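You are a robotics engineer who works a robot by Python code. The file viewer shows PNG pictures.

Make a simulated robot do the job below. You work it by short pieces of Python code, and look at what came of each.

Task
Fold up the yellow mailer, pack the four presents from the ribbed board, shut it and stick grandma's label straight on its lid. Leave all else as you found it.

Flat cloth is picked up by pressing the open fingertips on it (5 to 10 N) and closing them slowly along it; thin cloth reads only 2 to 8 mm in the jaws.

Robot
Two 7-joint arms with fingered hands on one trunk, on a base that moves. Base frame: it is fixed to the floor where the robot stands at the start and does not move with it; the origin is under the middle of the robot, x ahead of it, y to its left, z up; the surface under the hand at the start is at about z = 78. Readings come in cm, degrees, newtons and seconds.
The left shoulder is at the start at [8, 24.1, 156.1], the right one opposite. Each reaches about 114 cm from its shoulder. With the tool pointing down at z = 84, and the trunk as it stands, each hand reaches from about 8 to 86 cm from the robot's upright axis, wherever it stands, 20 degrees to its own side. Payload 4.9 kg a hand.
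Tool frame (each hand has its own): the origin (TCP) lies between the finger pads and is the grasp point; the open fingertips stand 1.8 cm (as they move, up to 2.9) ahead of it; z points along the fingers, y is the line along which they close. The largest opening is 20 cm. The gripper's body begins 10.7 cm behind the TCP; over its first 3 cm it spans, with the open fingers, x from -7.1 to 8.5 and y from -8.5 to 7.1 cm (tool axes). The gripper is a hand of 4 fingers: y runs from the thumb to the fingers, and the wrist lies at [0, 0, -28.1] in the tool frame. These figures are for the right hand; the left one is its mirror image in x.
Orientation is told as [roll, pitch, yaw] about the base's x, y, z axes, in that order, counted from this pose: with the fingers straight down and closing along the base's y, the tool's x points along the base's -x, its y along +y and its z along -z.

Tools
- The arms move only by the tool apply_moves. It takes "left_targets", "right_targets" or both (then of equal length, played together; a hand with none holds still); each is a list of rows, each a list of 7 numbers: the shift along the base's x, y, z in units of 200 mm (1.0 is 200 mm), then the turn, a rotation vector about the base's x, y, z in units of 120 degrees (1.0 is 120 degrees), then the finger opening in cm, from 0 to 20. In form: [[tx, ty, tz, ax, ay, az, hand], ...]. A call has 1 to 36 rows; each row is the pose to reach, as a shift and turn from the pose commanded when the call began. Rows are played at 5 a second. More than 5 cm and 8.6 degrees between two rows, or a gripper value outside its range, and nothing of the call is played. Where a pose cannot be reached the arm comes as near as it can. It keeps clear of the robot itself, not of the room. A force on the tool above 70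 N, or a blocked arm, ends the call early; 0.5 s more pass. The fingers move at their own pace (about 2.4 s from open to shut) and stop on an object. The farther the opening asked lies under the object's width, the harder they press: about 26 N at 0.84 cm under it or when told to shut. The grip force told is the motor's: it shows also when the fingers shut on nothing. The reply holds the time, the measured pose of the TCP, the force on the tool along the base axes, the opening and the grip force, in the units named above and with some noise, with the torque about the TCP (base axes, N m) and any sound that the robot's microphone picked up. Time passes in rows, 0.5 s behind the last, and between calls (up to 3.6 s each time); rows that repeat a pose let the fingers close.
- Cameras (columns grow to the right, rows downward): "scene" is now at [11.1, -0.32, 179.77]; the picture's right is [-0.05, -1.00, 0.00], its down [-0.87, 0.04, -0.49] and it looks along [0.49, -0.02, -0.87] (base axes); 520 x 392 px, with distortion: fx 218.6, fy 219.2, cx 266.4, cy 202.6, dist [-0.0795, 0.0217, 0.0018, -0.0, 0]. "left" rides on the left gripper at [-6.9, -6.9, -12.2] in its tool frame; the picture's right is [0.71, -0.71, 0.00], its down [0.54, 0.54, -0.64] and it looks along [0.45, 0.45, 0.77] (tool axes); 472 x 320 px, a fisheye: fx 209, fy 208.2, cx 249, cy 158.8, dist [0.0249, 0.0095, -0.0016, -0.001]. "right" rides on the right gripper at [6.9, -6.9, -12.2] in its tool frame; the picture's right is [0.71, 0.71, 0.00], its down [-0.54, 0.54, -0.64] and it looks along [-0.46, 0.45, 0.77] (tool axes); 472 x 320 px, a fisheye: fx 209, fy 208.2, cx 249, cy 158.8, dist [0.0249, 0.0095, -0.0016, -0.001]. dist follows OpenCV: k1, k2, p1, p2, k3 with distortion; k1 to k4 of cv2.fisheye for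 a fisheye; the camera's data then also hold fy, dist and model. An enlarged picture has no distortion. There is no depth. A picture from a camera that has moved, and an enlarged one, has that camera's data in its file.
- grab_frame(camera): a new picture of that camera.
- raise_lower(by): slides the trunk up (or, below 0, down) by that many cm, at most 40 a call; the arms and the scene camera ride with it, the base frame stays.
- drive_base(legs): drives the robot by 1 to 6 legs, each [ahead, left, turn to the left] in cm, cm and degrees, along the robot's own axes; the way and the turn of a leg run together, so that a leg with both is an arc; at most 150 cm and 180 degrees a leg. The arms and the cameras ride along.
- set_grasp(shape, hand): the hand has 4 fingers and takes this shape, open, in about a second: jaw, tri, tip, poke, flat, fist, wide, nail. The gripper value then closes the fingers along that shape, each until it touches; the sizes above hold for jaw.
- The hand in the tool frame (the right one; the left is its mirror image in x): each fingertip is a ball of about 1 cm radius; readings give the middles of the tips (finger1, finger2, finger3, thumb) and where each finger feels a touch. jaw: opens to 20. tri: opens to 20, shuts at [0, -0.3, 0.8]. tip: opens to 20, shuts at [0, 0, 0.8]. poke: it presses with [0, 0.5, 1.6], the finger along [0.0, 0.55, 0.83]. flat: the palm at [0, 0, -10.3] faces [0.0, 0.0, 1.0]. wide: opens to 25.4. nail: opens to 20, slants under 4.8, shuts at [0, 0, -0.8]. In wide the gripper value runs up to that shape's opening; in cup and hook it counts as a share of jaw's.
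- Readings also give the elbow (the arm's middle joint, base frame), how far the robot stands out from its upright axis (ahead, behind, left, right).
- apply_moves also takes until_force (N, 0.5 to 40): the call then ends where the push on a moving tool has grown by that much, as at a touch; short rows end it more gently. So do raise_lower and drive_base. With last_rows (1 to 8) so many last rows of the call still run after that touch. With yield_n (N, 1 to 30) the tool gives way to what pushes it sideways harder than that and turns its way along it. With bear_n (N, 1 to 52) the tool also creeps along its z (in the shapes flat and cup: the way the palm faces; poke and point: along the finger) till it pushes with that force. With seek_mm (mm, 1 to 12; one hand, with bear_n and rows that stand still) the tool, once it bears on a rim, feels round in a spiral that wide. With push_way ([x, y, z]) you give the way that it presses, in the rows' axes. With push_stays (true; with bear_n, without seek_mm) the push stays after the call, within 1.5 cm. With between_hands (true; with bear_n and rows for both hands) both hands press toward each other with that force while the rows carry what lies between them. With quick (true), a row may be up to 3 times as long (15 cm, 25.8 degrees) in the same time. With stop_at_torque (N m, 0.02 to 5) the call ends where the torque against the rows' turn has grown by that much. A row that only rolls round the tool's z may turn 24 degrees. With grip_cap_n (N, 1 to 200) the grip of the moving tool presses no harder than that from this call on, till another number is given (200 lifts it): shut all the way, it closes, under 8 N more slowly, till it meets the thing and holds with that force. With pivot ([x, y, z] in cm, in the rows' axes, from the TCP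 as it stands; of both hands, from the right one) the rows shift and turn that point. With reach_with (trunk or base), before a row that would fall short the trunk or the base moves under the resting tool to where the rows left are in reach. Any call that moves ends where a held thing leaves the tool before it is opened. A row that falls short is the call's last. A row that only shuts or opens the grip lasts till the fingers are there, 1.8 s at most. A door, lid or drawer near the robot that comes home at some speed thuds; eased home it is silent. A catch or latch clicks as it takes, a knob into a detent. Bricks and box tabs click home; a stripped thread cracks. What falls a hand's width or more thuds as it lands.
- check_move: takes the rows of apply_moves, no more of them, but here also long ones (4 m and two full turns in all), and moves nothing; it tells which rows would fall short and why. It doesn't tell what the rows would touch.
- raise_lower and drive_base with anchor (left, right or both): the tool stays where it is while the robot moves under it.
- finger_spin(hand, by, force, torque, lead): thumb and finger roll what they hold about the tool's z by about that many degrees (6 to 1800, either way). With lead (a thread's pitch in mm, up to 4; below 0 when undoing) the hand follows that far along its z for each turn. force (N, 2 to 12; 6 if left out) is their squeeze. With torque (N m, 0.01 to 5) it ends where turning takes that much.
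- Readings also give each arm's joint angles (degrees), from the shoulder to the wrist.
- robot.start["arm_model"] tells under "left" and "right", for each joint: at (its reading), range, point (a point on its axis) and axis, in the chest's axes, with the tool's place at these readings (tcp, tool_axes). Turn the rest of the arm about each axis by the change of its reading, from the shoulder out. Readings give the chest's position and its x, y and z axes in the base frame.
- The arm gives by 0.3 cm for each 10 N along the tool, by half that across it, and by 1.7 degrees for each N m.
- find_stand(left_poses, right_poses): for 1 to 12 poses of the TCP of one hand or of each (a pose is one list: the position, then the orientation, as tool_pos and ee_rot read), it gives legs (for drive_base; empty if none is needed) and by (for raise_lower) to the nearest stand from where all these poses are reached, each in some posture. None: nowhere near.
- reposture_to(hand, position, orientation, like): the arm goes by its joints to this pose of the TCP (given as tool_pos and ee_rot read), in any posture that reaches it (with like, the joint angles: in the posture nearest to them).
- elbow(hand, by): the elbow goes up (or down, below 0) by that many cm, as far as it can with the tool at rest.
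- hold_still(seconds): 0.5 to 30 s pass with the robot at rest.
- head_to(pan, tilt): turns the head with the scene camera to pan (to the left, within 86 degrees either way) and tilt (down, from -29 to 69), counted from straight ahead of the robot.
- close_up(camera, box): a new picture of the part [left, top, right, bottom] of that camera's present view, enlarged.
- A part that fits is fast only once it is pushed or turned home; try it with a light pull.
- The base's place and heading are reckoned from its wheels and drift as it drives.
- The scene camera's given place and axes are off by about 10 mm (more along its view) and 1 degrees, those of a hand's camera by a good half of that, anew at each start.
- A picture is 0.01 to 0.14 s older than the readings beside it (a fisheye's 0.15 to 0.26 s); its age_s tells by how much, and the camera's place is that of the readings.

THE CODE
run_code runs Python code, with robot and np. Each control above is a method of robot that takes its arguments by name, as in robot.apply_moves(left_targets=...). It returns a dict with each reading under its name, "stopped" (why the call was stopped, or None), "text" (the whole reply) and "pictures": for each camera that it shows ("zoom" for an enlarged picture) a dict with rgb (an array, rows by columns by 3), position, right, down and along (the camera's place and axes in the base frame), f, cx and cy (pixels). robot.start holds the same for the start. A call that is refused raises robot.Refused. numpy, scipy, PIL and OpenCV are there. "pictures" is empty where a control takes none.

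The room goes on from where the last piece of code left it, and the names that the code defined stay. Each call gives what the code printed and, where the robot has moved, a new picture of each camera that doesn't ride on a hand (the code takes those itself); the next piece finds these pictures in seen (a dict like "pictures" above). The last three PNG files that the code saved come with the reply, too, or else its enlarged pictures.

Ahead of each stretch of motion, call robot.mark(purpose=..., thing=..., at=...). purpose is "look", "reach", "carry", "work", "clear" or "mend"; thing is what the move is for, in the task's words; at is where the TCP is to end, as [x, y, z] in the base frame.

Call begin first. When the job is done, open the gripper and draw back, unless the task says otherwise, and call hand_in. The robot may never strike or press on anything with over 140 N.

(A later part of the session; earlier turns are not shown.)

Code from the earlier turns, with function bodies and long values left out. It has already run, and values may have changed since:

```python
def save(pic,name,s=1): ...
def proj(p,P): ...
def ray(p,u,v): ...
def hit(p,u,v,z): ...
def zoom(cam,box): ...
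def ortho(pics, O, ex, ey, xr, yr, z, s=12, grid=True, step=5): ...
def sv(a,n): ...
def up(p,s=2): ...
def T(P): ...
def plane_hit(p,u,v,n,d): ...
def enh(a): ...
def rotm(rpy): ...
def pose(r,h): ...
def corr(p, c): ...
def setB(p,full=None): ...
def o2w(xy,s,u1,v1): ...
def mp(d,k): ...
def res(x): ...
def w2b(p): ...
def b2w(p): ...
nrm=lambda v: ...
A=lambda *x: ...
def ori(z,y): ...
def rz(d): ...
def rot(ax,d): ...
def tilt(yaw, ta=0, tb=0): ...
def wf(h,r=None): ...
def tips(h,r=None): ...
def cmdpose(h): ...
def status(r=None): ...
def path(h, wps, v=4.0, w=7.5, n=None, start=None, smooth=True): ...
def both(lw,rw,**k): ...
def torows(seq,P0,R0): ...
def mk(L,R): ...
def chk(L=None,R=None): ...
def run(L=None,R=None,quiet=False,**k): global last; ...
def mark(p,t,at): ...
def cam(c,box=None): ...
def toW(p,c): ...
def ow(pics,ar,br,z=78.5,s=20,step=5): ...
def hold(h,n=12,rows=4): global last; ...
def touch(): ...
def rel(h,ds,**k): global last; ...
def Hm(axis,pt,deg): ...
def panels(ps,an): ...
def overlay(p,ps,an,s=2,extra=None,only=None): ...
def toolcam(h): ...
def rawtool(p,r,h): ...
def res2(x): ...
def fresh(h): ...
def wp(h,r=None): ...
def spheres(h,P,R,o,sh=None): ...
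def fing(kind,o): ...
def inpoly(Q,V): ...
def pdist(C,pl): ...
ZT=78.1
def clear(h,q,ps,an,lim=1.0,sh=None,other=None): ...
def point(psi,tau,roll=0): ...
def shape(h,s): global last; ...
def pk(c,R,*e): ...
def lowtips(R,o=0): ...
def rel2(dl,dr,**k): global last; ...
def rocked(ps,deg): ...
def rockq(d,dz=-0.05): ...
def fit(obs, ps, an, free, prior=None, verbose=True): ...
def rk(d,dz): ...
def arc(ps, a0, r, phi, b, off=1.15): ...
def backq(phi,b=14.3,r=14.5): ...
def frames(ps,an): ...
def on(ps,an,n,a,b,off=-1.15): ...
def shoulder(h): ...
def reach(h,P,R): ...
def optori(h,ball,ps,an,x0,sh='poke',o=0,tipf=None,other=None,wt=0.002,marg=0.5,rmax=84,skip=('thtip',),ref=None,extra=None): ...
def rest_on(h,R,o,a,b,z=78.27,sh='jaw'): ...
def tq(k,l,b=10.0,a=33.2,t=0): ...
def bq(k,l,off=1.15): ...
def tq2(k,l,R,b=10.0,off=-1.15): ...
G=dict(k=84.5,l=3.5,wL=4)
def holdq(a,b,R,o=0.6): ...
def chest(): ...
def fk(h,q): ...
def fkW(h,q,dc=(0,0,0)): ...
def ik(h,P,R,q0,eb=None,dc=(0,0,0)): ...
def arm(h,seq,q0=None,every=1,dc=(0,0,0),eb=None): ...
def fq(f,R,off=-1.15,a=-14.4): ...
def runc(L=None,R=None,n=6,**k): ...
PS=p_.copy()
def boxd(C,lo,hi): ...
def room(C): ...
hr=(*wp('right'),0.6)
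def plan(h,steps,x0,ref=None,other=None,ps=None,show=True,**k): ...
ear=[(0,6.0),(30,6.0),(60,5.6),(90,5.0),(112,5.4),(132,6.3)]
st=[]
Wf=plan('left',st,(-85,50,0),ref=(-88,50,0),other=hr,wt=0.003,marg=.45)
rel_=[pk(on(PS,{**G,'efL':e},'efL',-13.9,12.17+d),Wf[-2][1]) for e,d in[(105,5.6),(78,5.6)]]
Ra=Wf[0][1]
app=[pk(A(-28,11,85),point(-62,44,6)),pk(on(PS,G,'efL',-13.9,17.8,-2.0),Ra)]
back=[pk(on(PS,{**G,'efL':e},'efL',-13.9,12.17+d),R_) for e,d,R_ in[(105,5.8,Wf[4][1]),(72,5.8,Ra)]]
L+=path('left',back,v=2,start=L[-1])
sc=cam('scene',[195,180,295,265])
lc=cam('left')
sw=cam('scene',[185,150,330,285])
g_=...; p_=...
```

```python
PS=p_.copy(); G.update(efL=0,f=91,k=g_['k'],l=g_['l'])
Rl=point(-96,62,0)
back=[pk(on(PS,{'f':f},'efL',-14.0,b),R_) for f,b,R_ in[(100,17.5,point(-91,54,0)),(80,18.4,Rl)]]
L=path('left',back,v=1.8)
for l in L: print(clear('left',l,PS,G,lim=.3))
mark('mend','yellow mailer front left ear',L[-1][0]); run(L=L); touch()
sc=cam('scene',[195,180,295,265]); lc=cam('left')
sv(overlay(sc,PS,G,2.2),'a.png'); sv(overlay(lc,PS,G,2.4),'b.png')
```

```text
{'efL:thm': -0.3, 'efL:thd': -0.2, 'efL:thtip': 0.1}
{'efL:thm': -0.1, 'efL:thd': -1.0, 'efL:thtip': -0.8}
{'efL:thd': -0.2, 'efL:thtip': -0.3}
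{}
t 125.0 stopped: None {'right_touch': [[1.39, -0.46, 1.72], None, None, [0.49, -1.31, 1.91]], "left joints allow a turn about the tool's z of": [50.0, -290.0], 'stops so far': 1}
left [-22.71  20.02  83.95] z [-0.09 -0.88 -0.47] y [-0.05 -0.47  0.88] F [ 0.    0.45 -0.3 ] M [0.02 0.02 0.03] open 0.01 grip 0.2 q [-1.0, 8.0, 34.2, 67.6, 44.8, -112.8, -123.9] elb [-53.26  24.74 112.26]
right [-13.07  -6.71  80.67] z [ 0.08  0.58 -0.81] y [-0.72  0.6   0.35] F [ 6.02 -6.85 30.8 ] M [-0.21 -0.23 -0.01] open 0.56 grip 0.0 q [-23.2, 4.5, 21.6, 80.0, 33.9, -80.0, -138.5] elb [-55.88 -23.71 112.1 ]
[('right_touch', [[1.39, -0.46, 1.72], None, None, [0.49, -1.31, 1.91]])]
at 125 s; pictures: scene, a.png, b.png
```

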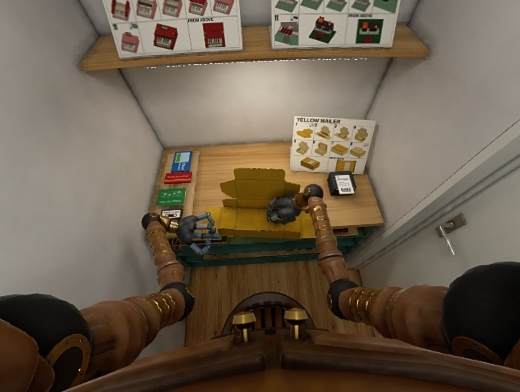

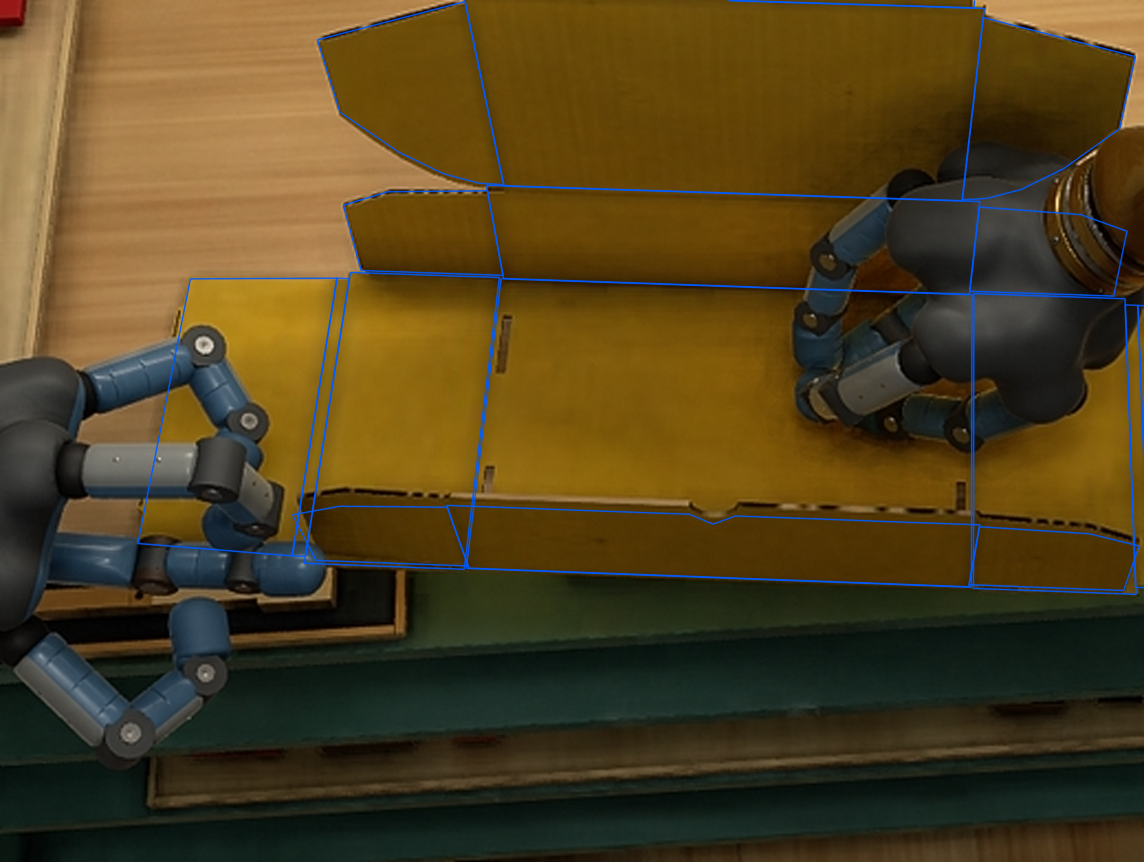

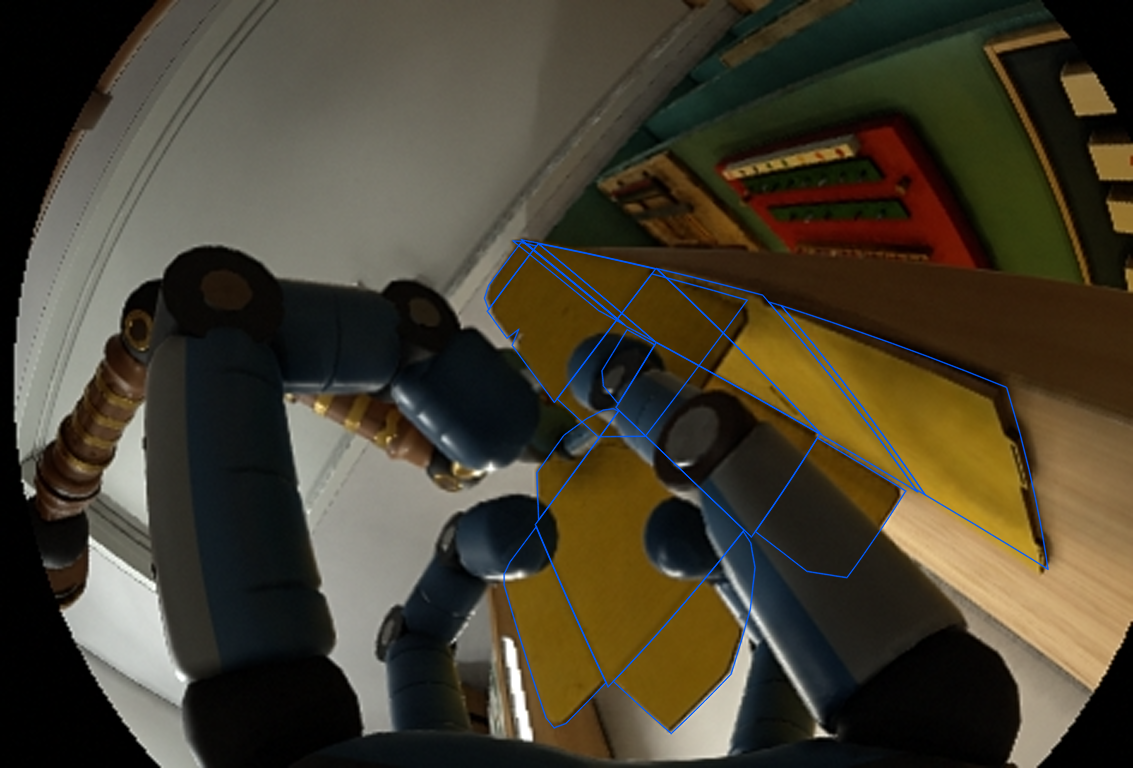

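```python
p_,g_=fit([(sc,2.2,[('f',(1,2),(850,509)),('f',(4,5),(560,500)),('efR',3,(1135,538)),('efL',3,(301,496)),('iL',2,(190,279)),('oL',2,(348,274)),('floor',(0,1),(750,578)),('floor',(2,3),(650,284))]),
 (lc,2.4,[('efL',4,(746,305))])],PS,{**G,'f':96},['a','b','yaw','f','efL'],prior=dict(efL=2,yaw=.5))
PS=p_.copy(); G['f']=g_['f']; hr=(*wp('right'),0.6)
st=[({**G,'f':f},on(PS,{'f':f},'efL',-14.7,14.0,1.15)) for f in(97,86,76)]
Wn=plan('left',st,(-104,50,0),ref=(-104,50,0),other=hr,wt=0.003,marg=.4)
G2={**G,'f':87}
st=[]
for e,d,z in [(0,6.3,1.7),(25,6.3,1.7),(50,6.2,2.0),(70,5.8,3.8),(90,5.4,5.2),(112,5.6,5.7),(132,6.3,5.8)]:
    an={**G2,'efL':e,'f':90}; st.append((an,on(PS,an,'efL',-8-z,12.17+d)))
Wf=plan('left',st,(-96,56,0),other=hr,wt=0.002,marg=.45)
```

```text
{'a': (-14.83, 0.1), 'b': (-0.56, 0.1), 'yaw': (-6.13, 0.2), 'f': (95.56, 1.1), 'efL': (2.54, 1.2)} rms cm 0.1
[-19.35  14.01  84.76] [-104.   50.    0.] 0.0 {'efL:thd': 0.2} [   3    9   15   74   41 -108 -117] 
[-20.62  14.15  85.01] [-104.   50.    0.] 0.0 {'efL:thd': 0.2} [   4    7   14   76   42 -108 -116] 
[-21.79  14.27  85.03] [-104.   50.    0.] 0.0 {'efL:thd': 0.2} [   4    5   13   78   43 -109 -116] 
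[-21.96  18.79  79.95] [-95.67  56.04   0.31] 0.0 {'efL:thd': 0.1} [  -5    9   37   64   39 -107 -127] 
[-19.21  18.39  79.95] [-95.67  56.04   0.31] 0.0 {} [  -4   13   38   60   36 -106 -127] 
[-16.98  16.81  80.25] [-95.67  56.04   0.31] 0.0 {} [  -3   15   35   57   36 -104 -126] 
[-16.13  14.91  82.05] [-95.67  56.04   0.31] 0.0 {} [  -1   14   27   61   42 -103 -121] 
[-16.    12.97  83.45] [-95.67  56.04   0.31] 0.0 {} [   1   12   21   65   46 -102 -116] 
[-16.01  10.77  83.95] [-95.67  56.04   0.31] 0.0 {} [   3   10   14   67   49 -100 -113] 
[-16.43   8.47  84.05] [-107.98   58.02    6.01] 0.38 {} [   3   17   11   57   46 -105 -127]
at 125 s; pictures: none, as the robot has not moved
```

```python
Rn=Wn[0][1]; Re=Wf[0][1]
c1=on(PS,{'f':96},'efL',-14.7,14.0,1.8); c2=on(PS,{'f':93},'efL',-14.7,14.2,1.3)
wps=[pk(A(-22.8,17.5,87.0),point(-100,54,0)),pk(A(-19.5,14.5,87.3),Rn),pk(c1,Rn,2),Wn[1]+(1.2,),Wn[2]+(1.2,),pk(c2,Rn,1.5),pk(A(-20,16,87.2),Rn),pk(A(-23.2,18.5,86.5),point(-100,54,0)),pk(on(PS,{'f':87},'efL',-9.9,18.5,-1.7),Re)]
L=path('left',wps,v=2.2); print(len(L),chk(L)['text'][:50])
for i,l in enumerate(L): print(i,clear('left',l,PS,G if i<8 else G2,lim=.2))
```

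```text
16 every row is in reach
left fingertips at the last 
0 {}
1 {}
2 {}
3 {}
4 {}
5 {}
6 {'efL:thm': -0.8, 'efL:thd': -1.1, 'efL:thtip': -1.0}
7 {'efL:thm': -0.4, 'efL:thd': -0.3, 'efL:thtip': 0.0}
8 {}
9 {}
10 {}
11 {}
12 {}
13 {}
14 {}
15 {}
at 125 s; pictures: scene
```

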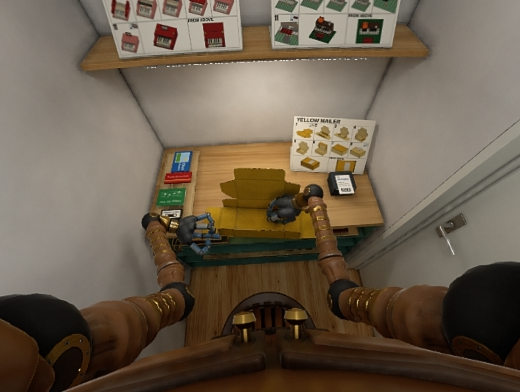

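```python
La=path('left',wps[:5],v=2.2); Lb=path('left',wps[5:],v=2.2,start=La[-1])
mark('mend','yellow mailer front wall',La[-1][0]); run(L=La+[La[-1]]+Lb); touch()
sc=cam('scene',[195,180,295,265]); lc=cam('left')
sv(overlay(sc,PS,G2,2.2),'a.png'); sv(overlay(lc,PS,G2,2.4),'b.png')
```

```text
t 129.1 stopped: None {'right_touch': [[1.23, -0.65, 1.7], None, None, [0.46, -1.35, 1.83]], "left joints allow a turn about the tool's z of": [40.0, -340.0], 'stops so far': 1}
left [-22.53  19.88  79.88] z [-0.09 -0.83 -0.56] y [-0.06 -0.55  0.83] F [0.14 0.18 0.7 ] M [ 0.   -0.01  0.  ] open 0.01 grip 0.0 q [-0.2, 7.8, 31.3, 65.3, 40.6, -106.7, -125.9] elb [-53.52  24.74 112.13]
right [-13.13  -6.62  80.62] z [ 0.07  0.58 -0.81] y [-0.72  0.59  0.36] F [ 5.63 -5.15 30.9 ] M [-0.16 -0.17  0.05] open 0.58 grip 0.1 q [-23.2, 4.5, 21.6, 80.0, 34.0, -80.1, -138.5] elb [-55.88 -23.71 112.1 ]
[('right_touch', [[1.23, -0.65, 1.7], None, None, [0.46, -1.35, 1.83]])]
at 129 s; pictures: scene, a.png, b.png
```

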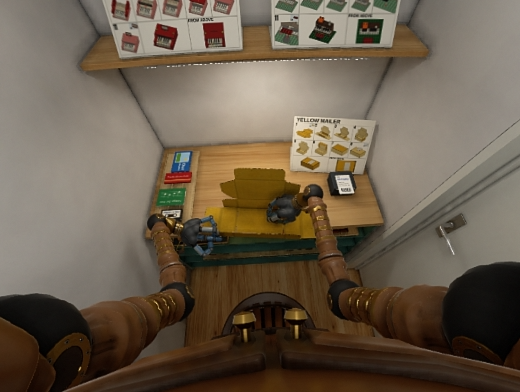

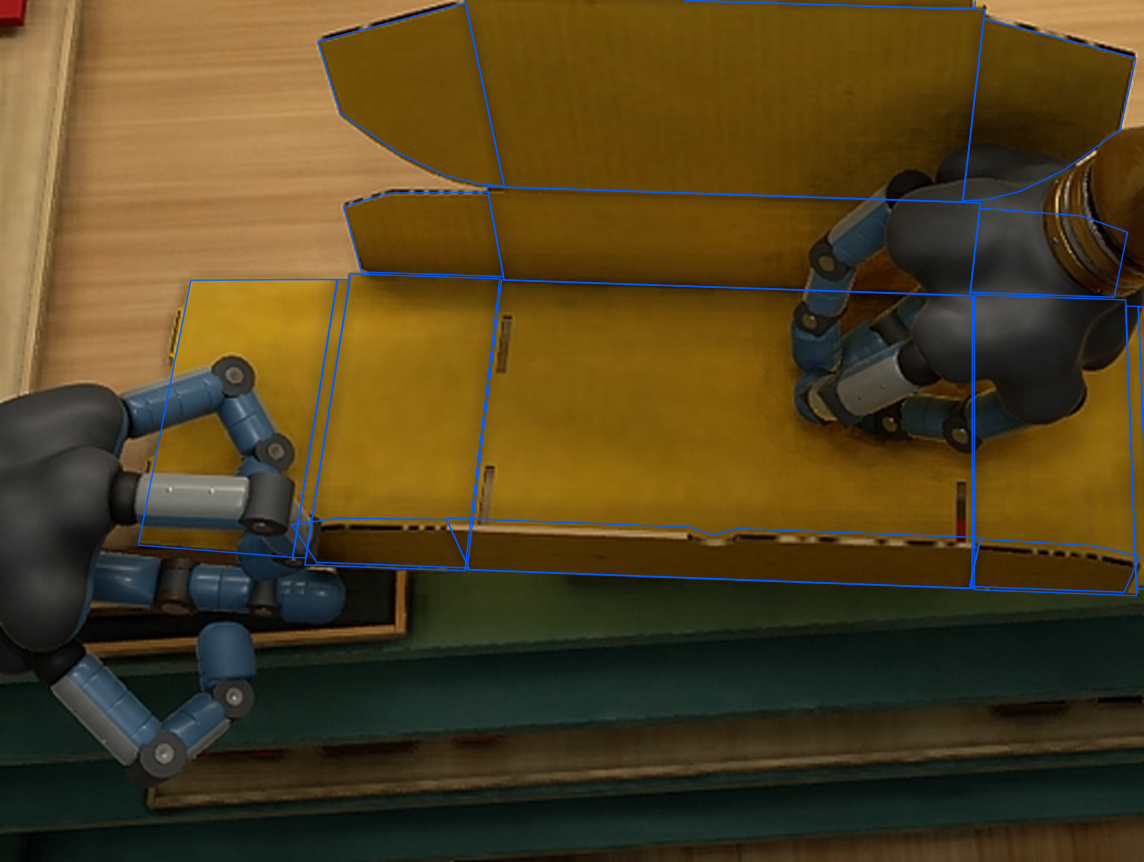

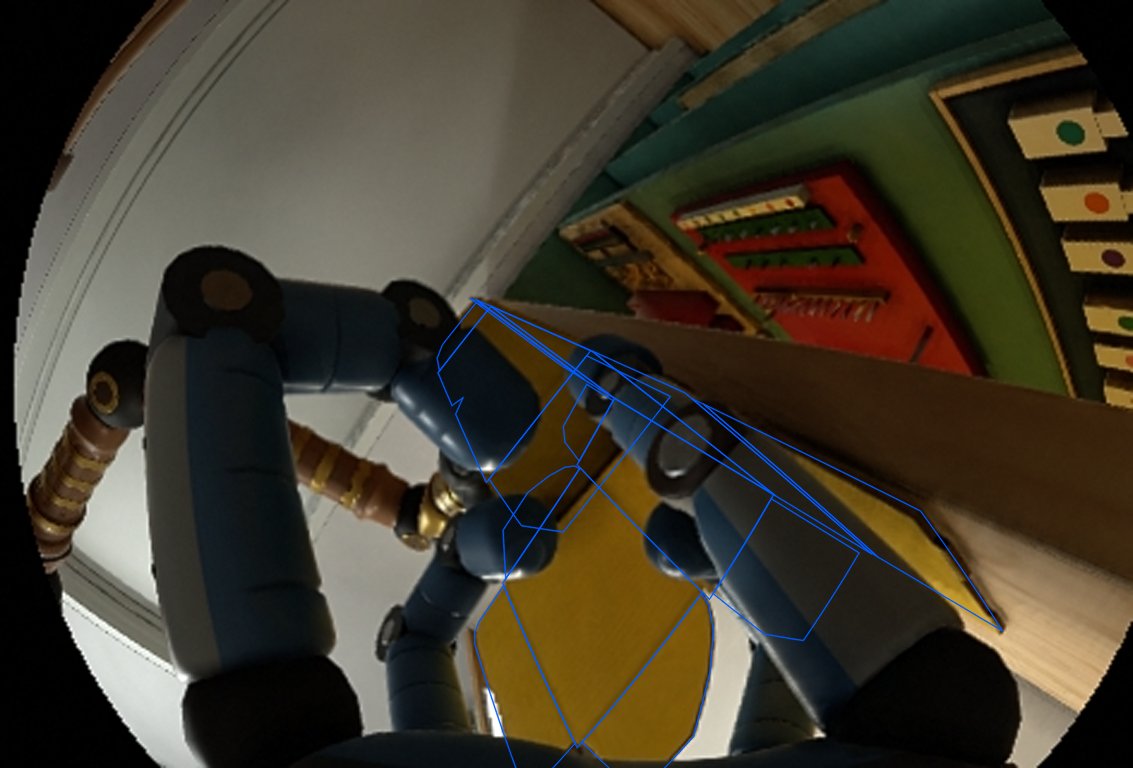

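```python
G['f']=84.5
mark('work','yellow mailer front left ear',Wf[-1][0])
L=path('left',Wf[:3],v=1.0); run(L=L+[L[-1]]*2,until_force=5); touch()
sc=cam('scene',[195,180,295,265]); lc=cam('left'); Gx={**G,'efL':50,'f':87}
sv(overlay(sc,PS,Gx,2.2),'a.png'); sv(overlay(lc,PS,Gx,2.4),'b.png')
```

```text
t 133.1 stopped: None {'left_mean force': [-0.07, 0.61, -0.42], 'left_touch': [None, None, None, [0.64, -0.11, 1.88]], 'right_mean force': [2.08, -6.71, 30.76], 'right_touch': [[1.55, -0.56, 1.54], None, None, [0.52, -1.34, 1.81]], "left joints allow a turn about the tool's z of": [50.0, -330.0], 'stops so far': 1}
left [-16.59  17.67  80.45] z [-0.08 -0.83 -0.56] y [-0.06 -0.56  0.83] F [-0.35  0.72 -0.2 ] M [ 0.03 -0.01  0.  ] open 0.01 grip 0.0 q [-0.2, 14.3, 30.1, 58.4, 38.8, -103.4, -124.9] elb [-48.74  24.77 113.86]
right [-13.12  -6.6   80.6 ] z [ 0.07  0.58 -0.81] y [-0.72  0.59  0.36] F [ 5.28 -4.88 31.2 ] M [-0.14 -0.17  0.04] open 0.57 grip 0.0 q [-23.2, 4.5, 21.6, 80.0, 34.0, -80.1, -138.5] elb [-55.98 -24.21 111.53]
[('left_touch', [None, None, None, [0.64, -0.11, 1.88]]), ('right_touch', [[1.55, -0.56, 1.54], None, None, [0.52, -1.34, 1.81]])]
at 133 s; pictures: scene, a.png, b.png
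```

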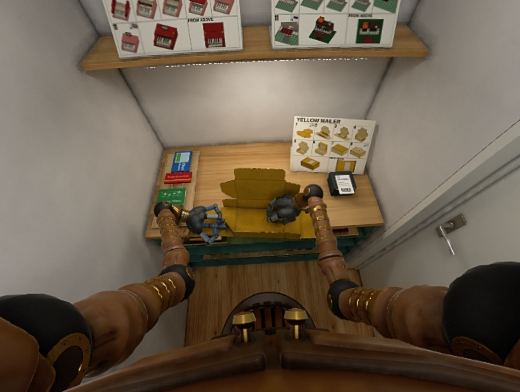

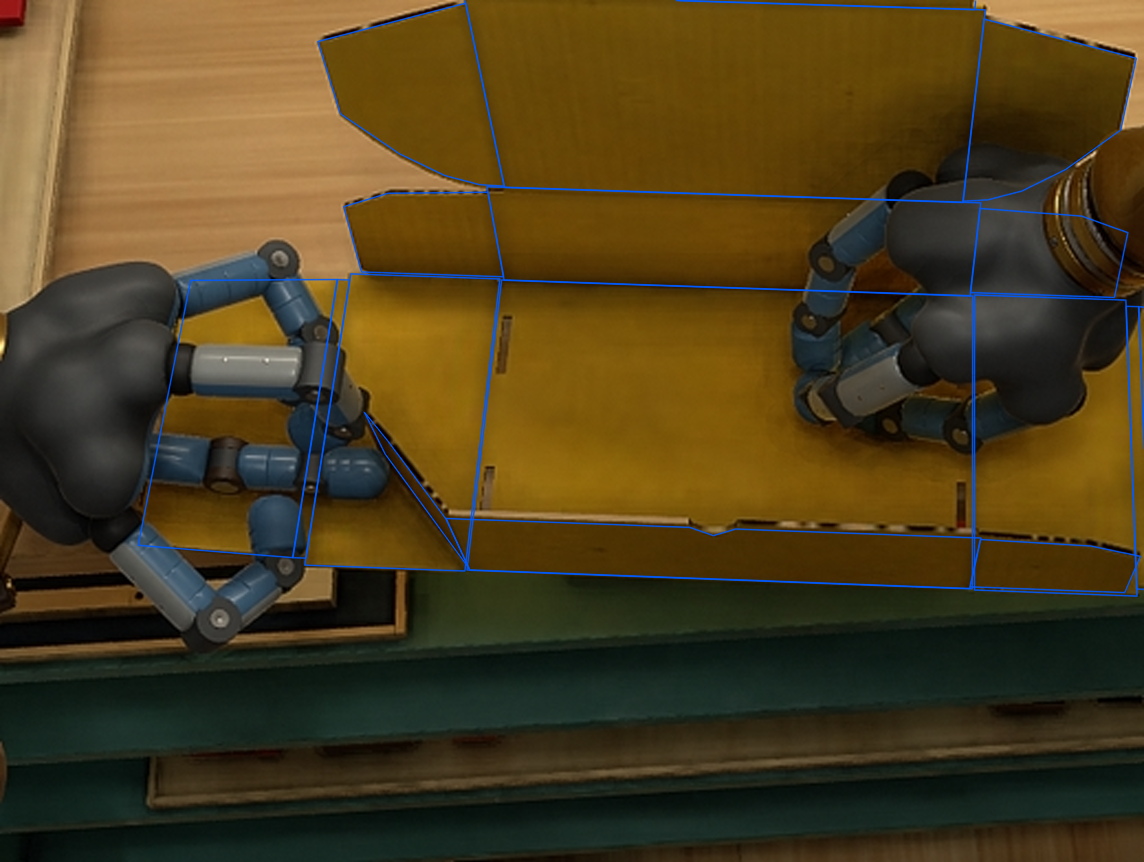

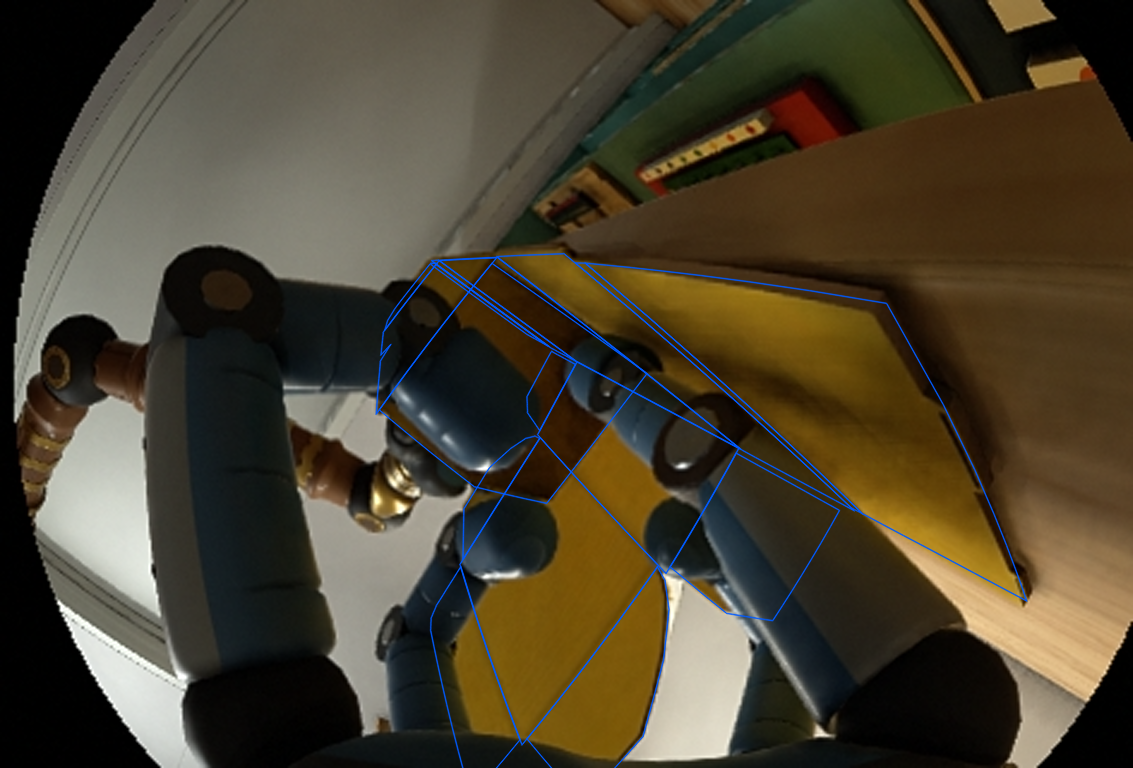

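```python
L=path('left',Wf[3:],v=1.6); L+=[L[-1]]*2
back=[pk(on(PS,{**G,'f':90,'efL':e},'efL',-13.6,12.17+d),R_) for e,d,R_ in[(105,5.8,Re),(68,6.0,Re)]]
L+=path('left',back,v=2,start=L[-1]); run(L=L); touch()
sc=cam('scene',[195,180,295,265]); lc=cam('left'); G['efL']=88
sv(overlay(sc,PS,G,2.2),'a.png'); sv(overlay(lc,PS,G,2.4),'b.png')
```

```text
t 136.3 stopped: None {'right_touch': [[1.56, -0.51, 1.61], None, None, [0.49, -1.2, 1.8]], "left joints allow a turn about the tool's z of": [50.0, -340.0], 'stops so far': 1}
left [-15.75  16.4   83.99] z [-0.08 -0.82 -0.56] y [-0.06 -0.56  0.83] F [-0.63 -0.31 -0.5 ] M [-0.04 -0.04  0.01] open 0.01 grip 0.1 q [-5.3, 12.5, 31.8, 66.5, 41.6, -105.7, -118.6] elb [-49.97  23.65 113.16]
right [-13.12  -6.59  80.57] z [ 0.07  0.58 -0.81] y [-0.72  0.59  0.36] F [ 4.21 -4.73 30.4 ] M [-0.14 -0.18 -0.04] open 0.58 grip 0.0 q [-23.3, 4.4, 21.6, 80.1, 34.0, -80.0, -138.4] elb [-55.98 -24.21 111.53]
[('right_touch', [[1.56, -0.51, 1.61], None, None, [0.49, -1.2, 1.8]])]
at 136 s; pictures: scene, a.png, b.png
```

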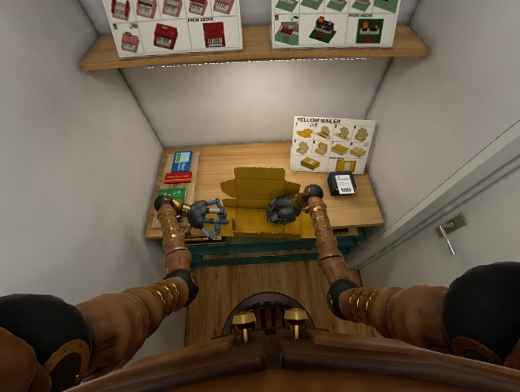

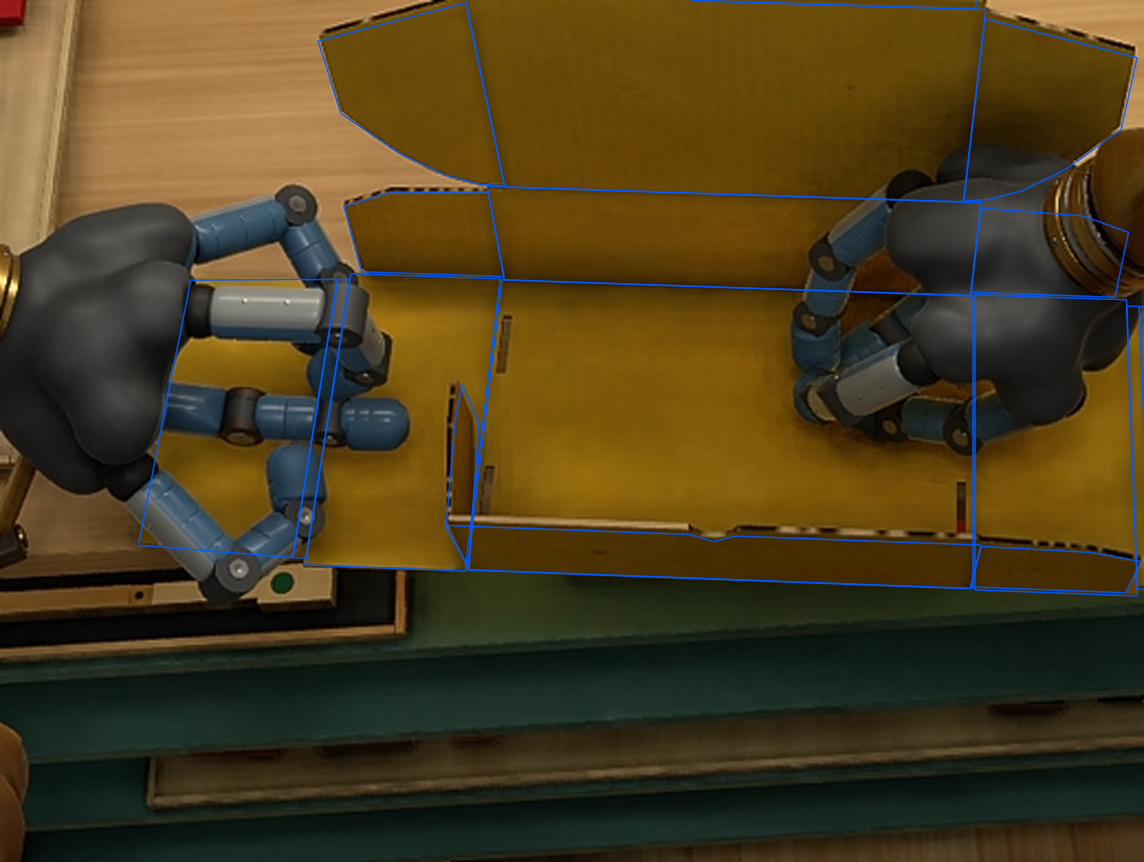

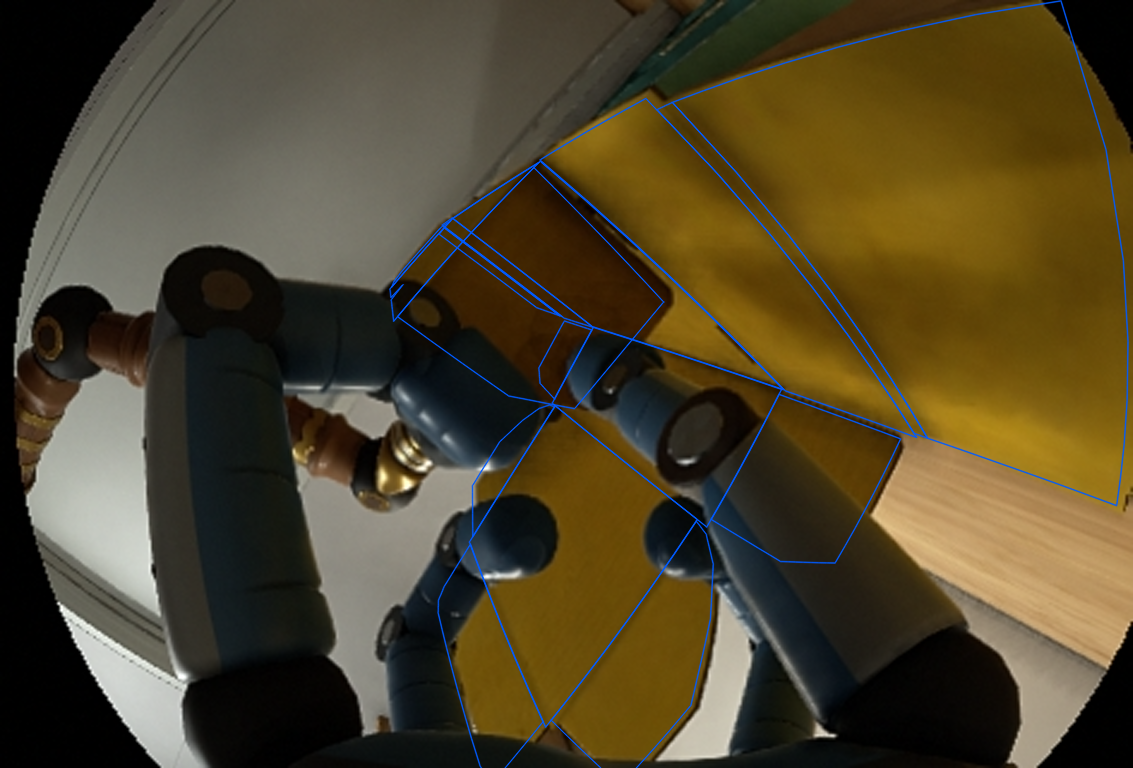

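```python
G.update(efL=86,f=85.5)
Rsq=point(-85,33); e0=on(PS,{},'floor',7.5+1.4,25.8,0); e0[2]=ZT+0.95+0.4
wps=[pk(A(-14,22,84.5),point(-93,50)),pk(e0+A(-3,0.5,3.5),point(-87,38)),pk(e0,Rsq,2)]
L=path('left',wps,v=3); arm('left',L,every=3); print(e0,chk(L)['text'][:60])
for l in L: C,r_,nm=spheres('left',*l); print(clear('left',l,PS,G,lim=.6),round(float((room(C)-r_).min()),1))
PSn=A(-15.7,-0.4,78.25,0.5)
print(clear('left',pk(e0+A(-4,0,-0.4),Rsq),PSn,G,lim=.6))
st=[]
for e,d,z in [(0,6.3,3.8),(25,6.3,3.8),(50,6.2,3.8),(70,5.8,4.2),(90,5.4,4.8),(112,5.6,5.0),(134,6.3,5.0)]:
    an={**G,'ekL':e,'k':86 if e<80 else 83}; st.append((an,on(PSn,an,'ekL',8+z,12.17+d)))
Wk=plan('left',st,(-88,54,0),other=hr,ps=PSn,wt=0.002,marg=.45,rmax=83.5)
```

```text
left 0 [  -2   14   32   67   38 -107 -119] [-49  24 113] 
   left 3 [  -3   20   38   65   26 -104 -119] [-45  24 115] 
   left 6 [  -2   26   35   56   17  -93 -116] [-41  24 117] 
   left 7 [  -2   27   34   53   16  -89 -115] [-40  24 118] 
[-3.23 24.14 79.45] every row is in reach
left fingertips at the last pose, as n
{} 4.1
{} 3.9
{} 4.1
{} 4.1
{} 3.9
{} 3.7
{} 3.0
{'table:thtip': 0.4} 2.2
{'iL:thd': 0.5, 'iL:thtip': 0.3, 'table:thtip': 0.0}
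[-6.45 18.15 81.96] [-87.93  54.49  -1.52] 0.01 {'ekL:thd': 0.0} [  -3   29   48   45   23  -98 -124] 
[-9.21 18.02 82.15] [-88.53  55.58   1.69] 0.02 {} [  -3   23   42   51   31 -100 -125] 
[-11.58  16.67  82.32] [-88.53  55.58   1.69] 0.0 {} [  -2   17   33   58   40 -100 -120] 
[-12.58  14.86  82.79] [-88.53  55.58   1.69] 0.0 {} [  -1   14   26   63   45  -98 -116] 
[-12.59  12.95  83.67] [-88.53  55.58   1.69] 0.0 {} [   1   12   20   66   48  -97 -113] 
[-12.77  10.76  83.9 ] [-88.17  55.84   0.98] 0.0 {} [   3   10   14   68   51  -95 -109] 
[-12.46   8.25  83.86] [-75.68  57.33  -3.81] 0.37 {} [ 18   3  -6  76  58 -81 -94]
at 136 s; pictures: scene
```

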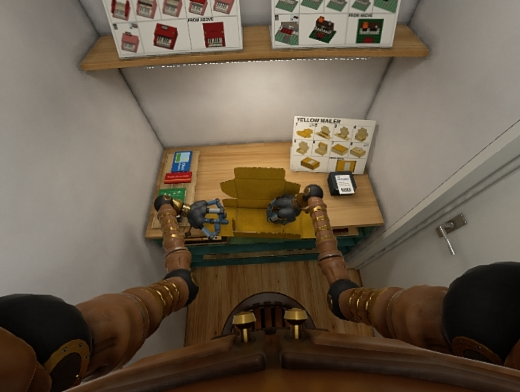

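```python
mark('mend','yellow mailer',e0+A(-4.7,0,0))
run(L=L,quiet=True); rel('right',[(0,0,0.3),(0,0,0.6)])
rel('left',[(0,0,-0.3),(0,0,-0.35),(0,0,-0.35),(-0.6,0,-0.35),(-1.5,0,-0.35),(-2.5,0,-0.35),(-3.5,0,-0.35),(-4.3,0,-0.35),(-4.7,0,-0.35)],bear_n=3,push_way=[0,0,-1])
sw=cam('scene',[185,150,330,285]); sv(overlay(sw,PSn,G,2.2),'a.png')
```

```text
t 139.3 stopped: None {'right_touch': [[1.27, -0.75, 1.84], None, None, [0.63, -1.55, 1.89]], "right joints allow a turn about the tool's z of": [310.0, -30.0], 'stops so far': 1}
left [-3.43 24.99 79.91] z [ 0.04 -0.54 -0.84] y [ 0.07 -0.83  0.55] F [-0.4  -0.09 -0.4 ] M [-0.01 -0.02 -0.02] open 0.01 grip 0.0 q [1.9, 24.9, 26.8, 54.0, 19.7, -89.1, -112.8] elb [-40.86  25.31 116.95]
right [-13.29  -6.49  80.69] z [ 0.07  0.58 -0.81] y [-0.72  0.59  0.36] F [ 3.9  -3.43 18.4 ] M [-0.1  -0.15 -0.04] open 0.58 grip 0.0 q [-23.4, 4.1, 21.5, 80.8, 34.1, -80.4, -138.0] elb [-56.11 -24.05 111.51]
t 141.6 stopped: None {'left_touch': [None, None, None, [-0.65, -0.44, 1.26]], 'right_touch': [[1.25, -0.32, 1.9], None, None, [0.61, -1.21, 1.79]], "left joints allow a turn about the tool's z of": [60.0, -330.0], 'stops so far': 1}
left [-7.77 25.04 79.76] z [ 0.04 -0.54 -0.84] y [ 0.07 -0.84  0.54] F [5.26 2.68 5.5 ] M [ 0.02 -0.07  0.  ] open 0.01 grip 0.1 q [-0.2, 17.7, 27.0, 64.0, 22.9, -91.8, -111.6] elb [-46.01  24.73 114.54]
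right [-13.63  -6.45  80.58] z [ 0.06  0.58 -0.81] y [-0.72  0.59  0.37] F [-3.91 -2.47 18.2 ] M [-0.03  0.08  0.04] open 0.58 grip 0.0 q [-23.3, 4.3, 21.5, 80.4, 34.0, -81.0, -137.9] elb [-56.09 -24.02 111.75]
at 142 s; pictures: scene, a.png
```

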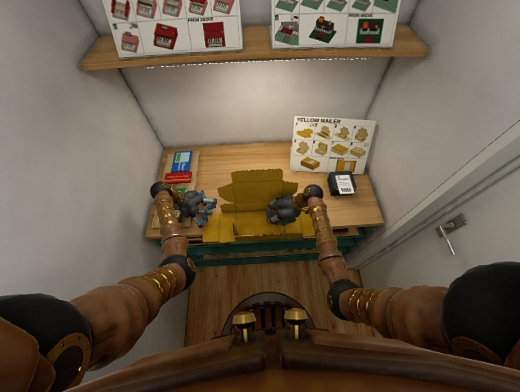

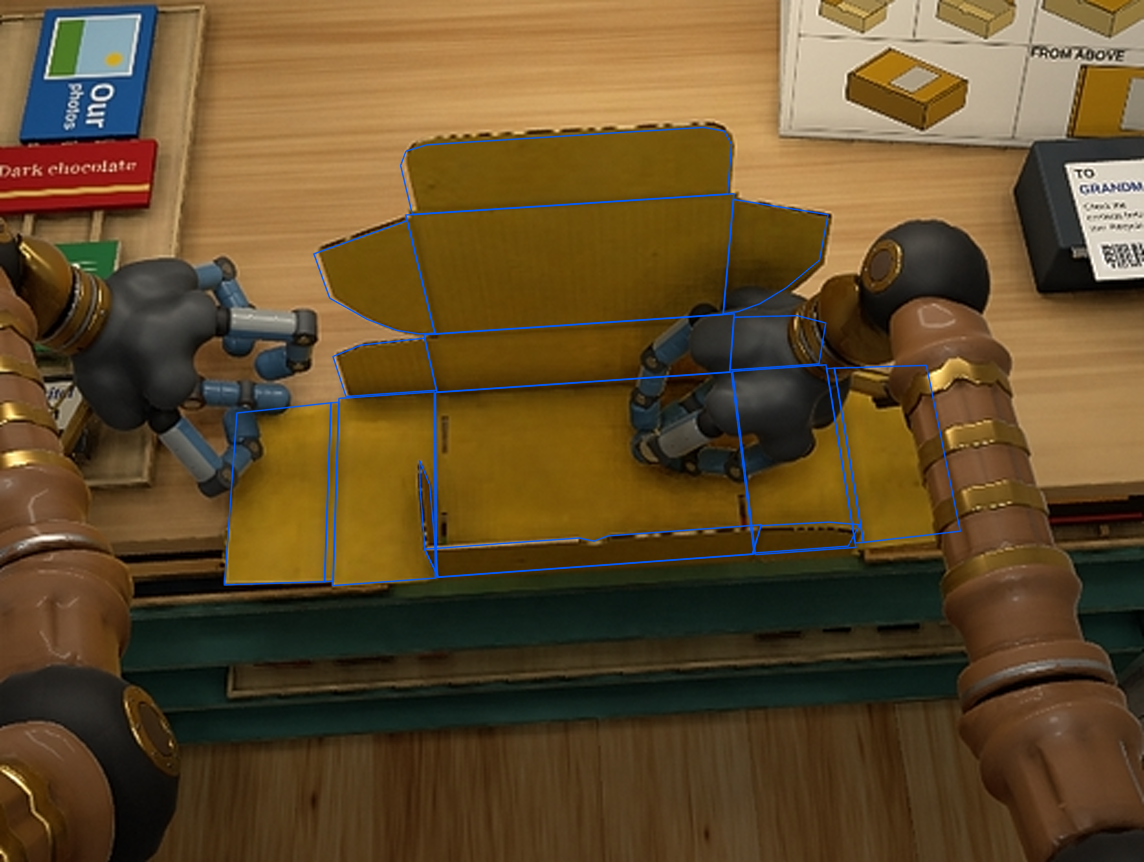

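```python
p_,g_=fit([(sw,2.2,[('iL',1,(226,582)),('oL',1,(336,585)),('oL',2,(341,397)),('ekL',4,(347,395)),('ekL',3,(336,354)),('wL',5,(320,248)),('wR',5,(832,215)),('floor',(0,1),(600,565)),('floor',(2,3),(550,385)),('oR',1,(861,549)),('f',(1,2),(680,531)),('t',(3,4),(570,131))])],PSn,G,['a','b','yaw','f','k','l'],prior=dict(l=2))
PS=p_.copy(); G.update(f=g_['f'],k=g_['k'],l=g_['l']); hr=(*wp('right'),0.6)
st=[]
for e,d,z in [(0,6.3,3.8),(25,6.3,3.8),(50,6.2,3.8),(70,5.8,4.2),(90,5.4,4.8),(112,5.6,5.0),(135,6.3,5.0)]:
    an={**G,'ekL':e,'k':86 if e<80 else 83}; st.append((an,on(PS,an,'ekL',8+z,12.17+d)))
Wk=plan('left',st,(-88,54,0),other=hr,wt=0.002,marg=.45,rmax=83.5,show=False)
pre=pk(on(PS,G,'ekL',11.8,18.6,-1.7),Wk[0][1])
La=path('left',[pk(A(-6.8,24.3,81.3),point(-86,40)),pk(A(-5.6,21.8,82),point(-88,52)),pre],v=2)
for l in La: C,r_,nm=spheres('left',*l); print(clear('left',l,PS,G,lim=.3),round(float((room(C)-r_).min()),1))
Lb=path('left',Wk[:3],v=1.3,start=La[-1]); t_=chk(La+Lb)['text']; print(t_[:60])
if t_.startswith('every'):
    mark('work','yellow mailer back left ear',Wk[-1][0]); run(L=La+Lb); touch()
    sc=cam('scene',[195,170,295,255]); Gx={**G,'ekL':50}; sv(overlay(sc,PS,Gx,2.2),'a.png'); sv(overlay(cam('left'),PS,Gx,2.4),'b.png')
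```

```text
{'a': (-15.78, 0.1), 'b': (-0.65, 0.1), 'yaw': (0.08, 0.2), 'f': (85.91, 1.3), 'k': (81.96, 1.1), 'l': (4.58, 1.5)} rms cm 0.07
{} 2.3
{} 1.9
{} 0.3
{} 0.1
{} 0.9
every row is in reach
left fingertips at the last pose, as n
t 144.1 stopped: None {'left_touch': [None, None, None, [-0.6, -0.12, 1.9]], 'right_touch': [[1.24, -0.56, 1.92], None, None, [0.48, -1.29, 1.86]], "left joints allow a turn about the tool's z of": [50.0, -330.0], 'stops so far': 1}
left [-11.59  17.51  82.15] z [ 0.04 -0.83 -0.56] y [ 0.01 -0.56  0.83] F [-0.49  0.54 -0.1 ] M [0.02 0.01 0.  ] open 0.01 grip 0.1 q [-1.9, 15.8, 32.1, 59.3, 41.5, -99.0, -118.6] elb [-47.51  24.37 113.79]
right [-13.65  -6.41  80.62] z [ 0.06  0.58 -0.81] y [-0.72  0.59  0.37] F [-4.49 -1.52 19.1 ] M [-0.05  0.05  0.01] open 0.58 grip 0.2 q [-23.3, 4.2, 21.5, 80.4, 34.1, -80.9, -137.9] elb [-56.38 -23.97 111.5 ]
[('left_touch', [None, None, None, [-0.6, -0.12, 1.9]]), ('right_touch', [[1.24, -0.56, 1.92], None, None, [0.48, -1.29, 1.86]])]
at 144 s; pictures: scene, a.png, b.png
```

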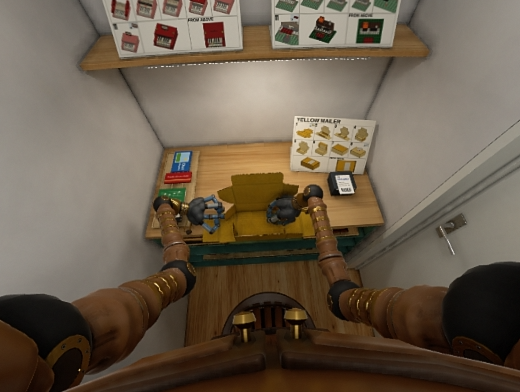

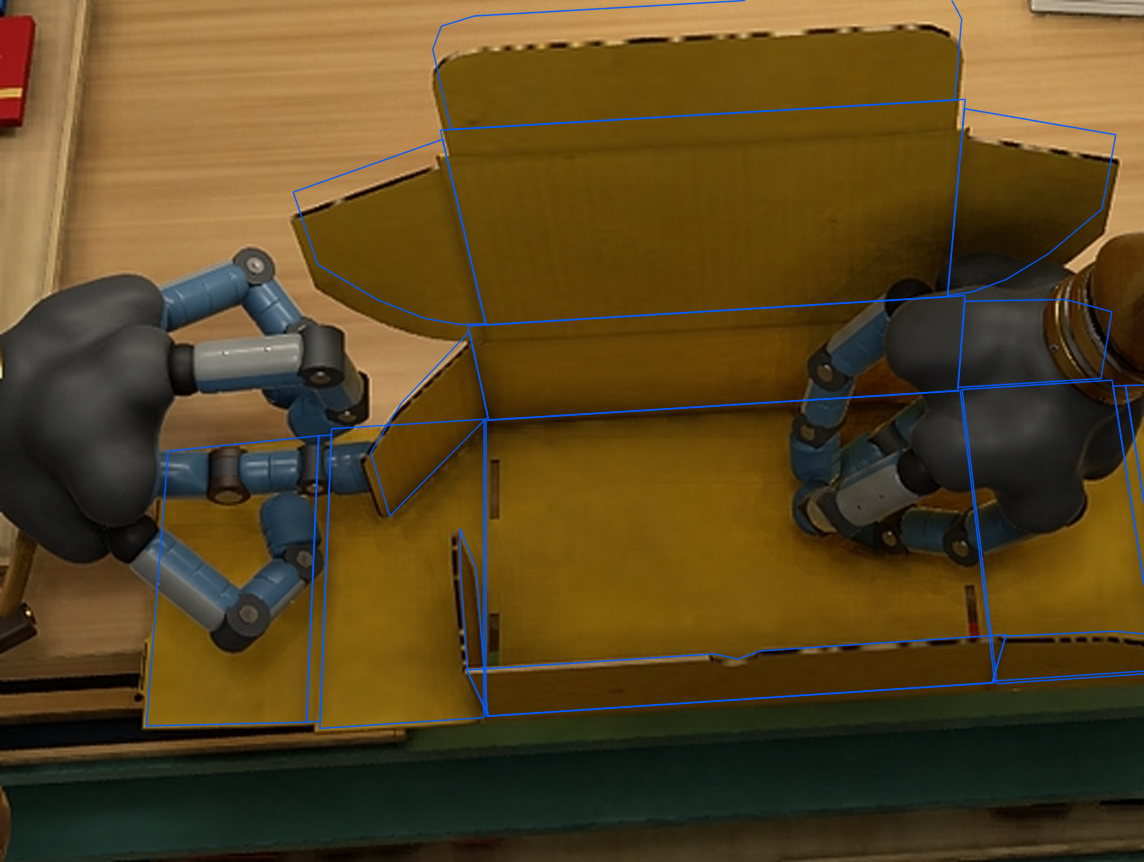

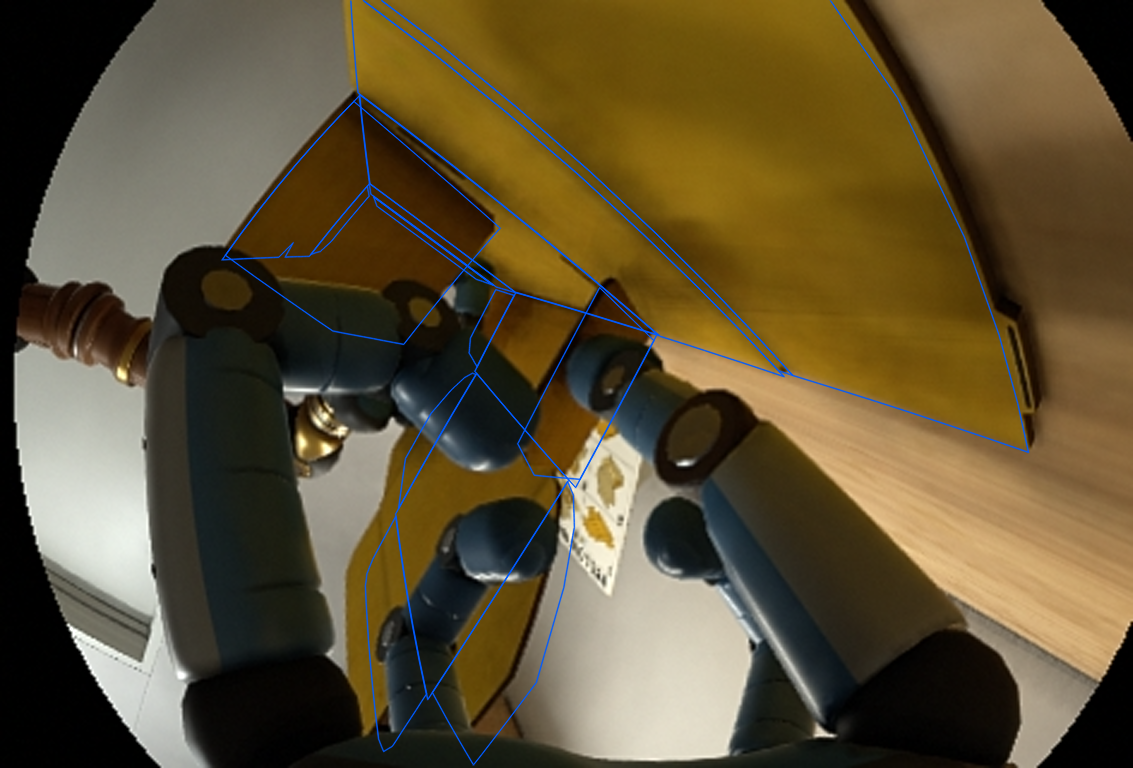

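```python
L=path('left',Wk[3:],v=1.6); L+=[L[-1]]*2
back=[pk(on(PS,{**G,'k':83,'ekL':e},'ekL',13.0,12.17+d),R_) for e,d,R_ in[(105,5.8,Wk[4][1]),(68,6.0,Wk[4][1])]]
L+=path('left',back,v=2,start=L[-1]); run(L=L); touch()
sc=cam('scene',[195,170,295,255]); lc=cam('left'); G['ekL']=88
sv(overlay(sc,PS,G,2.2),'a.png'); sv(overlay(lc,PS,G,2.4),'b.png')
```

```text
t 147.3 stopped: None {'right_touch': [[1.14, -0.6, 1.83], None, None, [0.55, -1.17, 1.69]], "left joints allow a turn about the tool's z of": [60.0, -340.0], 'stops so far': 1}
left [-12.34  15.8   84.18] z [ 0.04 -0.83 -0.55] y [ 0.   -0.55  0.83] F [-0.54 -0.04 -0.1 ] M [ 0.   -0.01 -0.02] open 0.01 grip 0.1 q [-5.0, 12.9, 31.4, 65.6, 45.0, -99.8, -114.3] elb [-49.55  23.81 113.37]
right [-13.62  -6.42  80.61] z [ 0.06  0.58 -0.81] y [-0.72  0.59  0.37] F [-3.59 -1.09 18.5 ] M [-0.03  0.09  0.04] open 0.51 grip 0.0 q [-23.3, 4.2, 21.5, 80.4, 34.1, -80.9, -137.9] elb [-56.38 -23.97 111.5 ]
[('right_touch', [[1.14, -0.6, 1.83], None, None, [0.55, -1.17, 1.69]])]
at 147 s; pictures: scene, a.png, b.png
```

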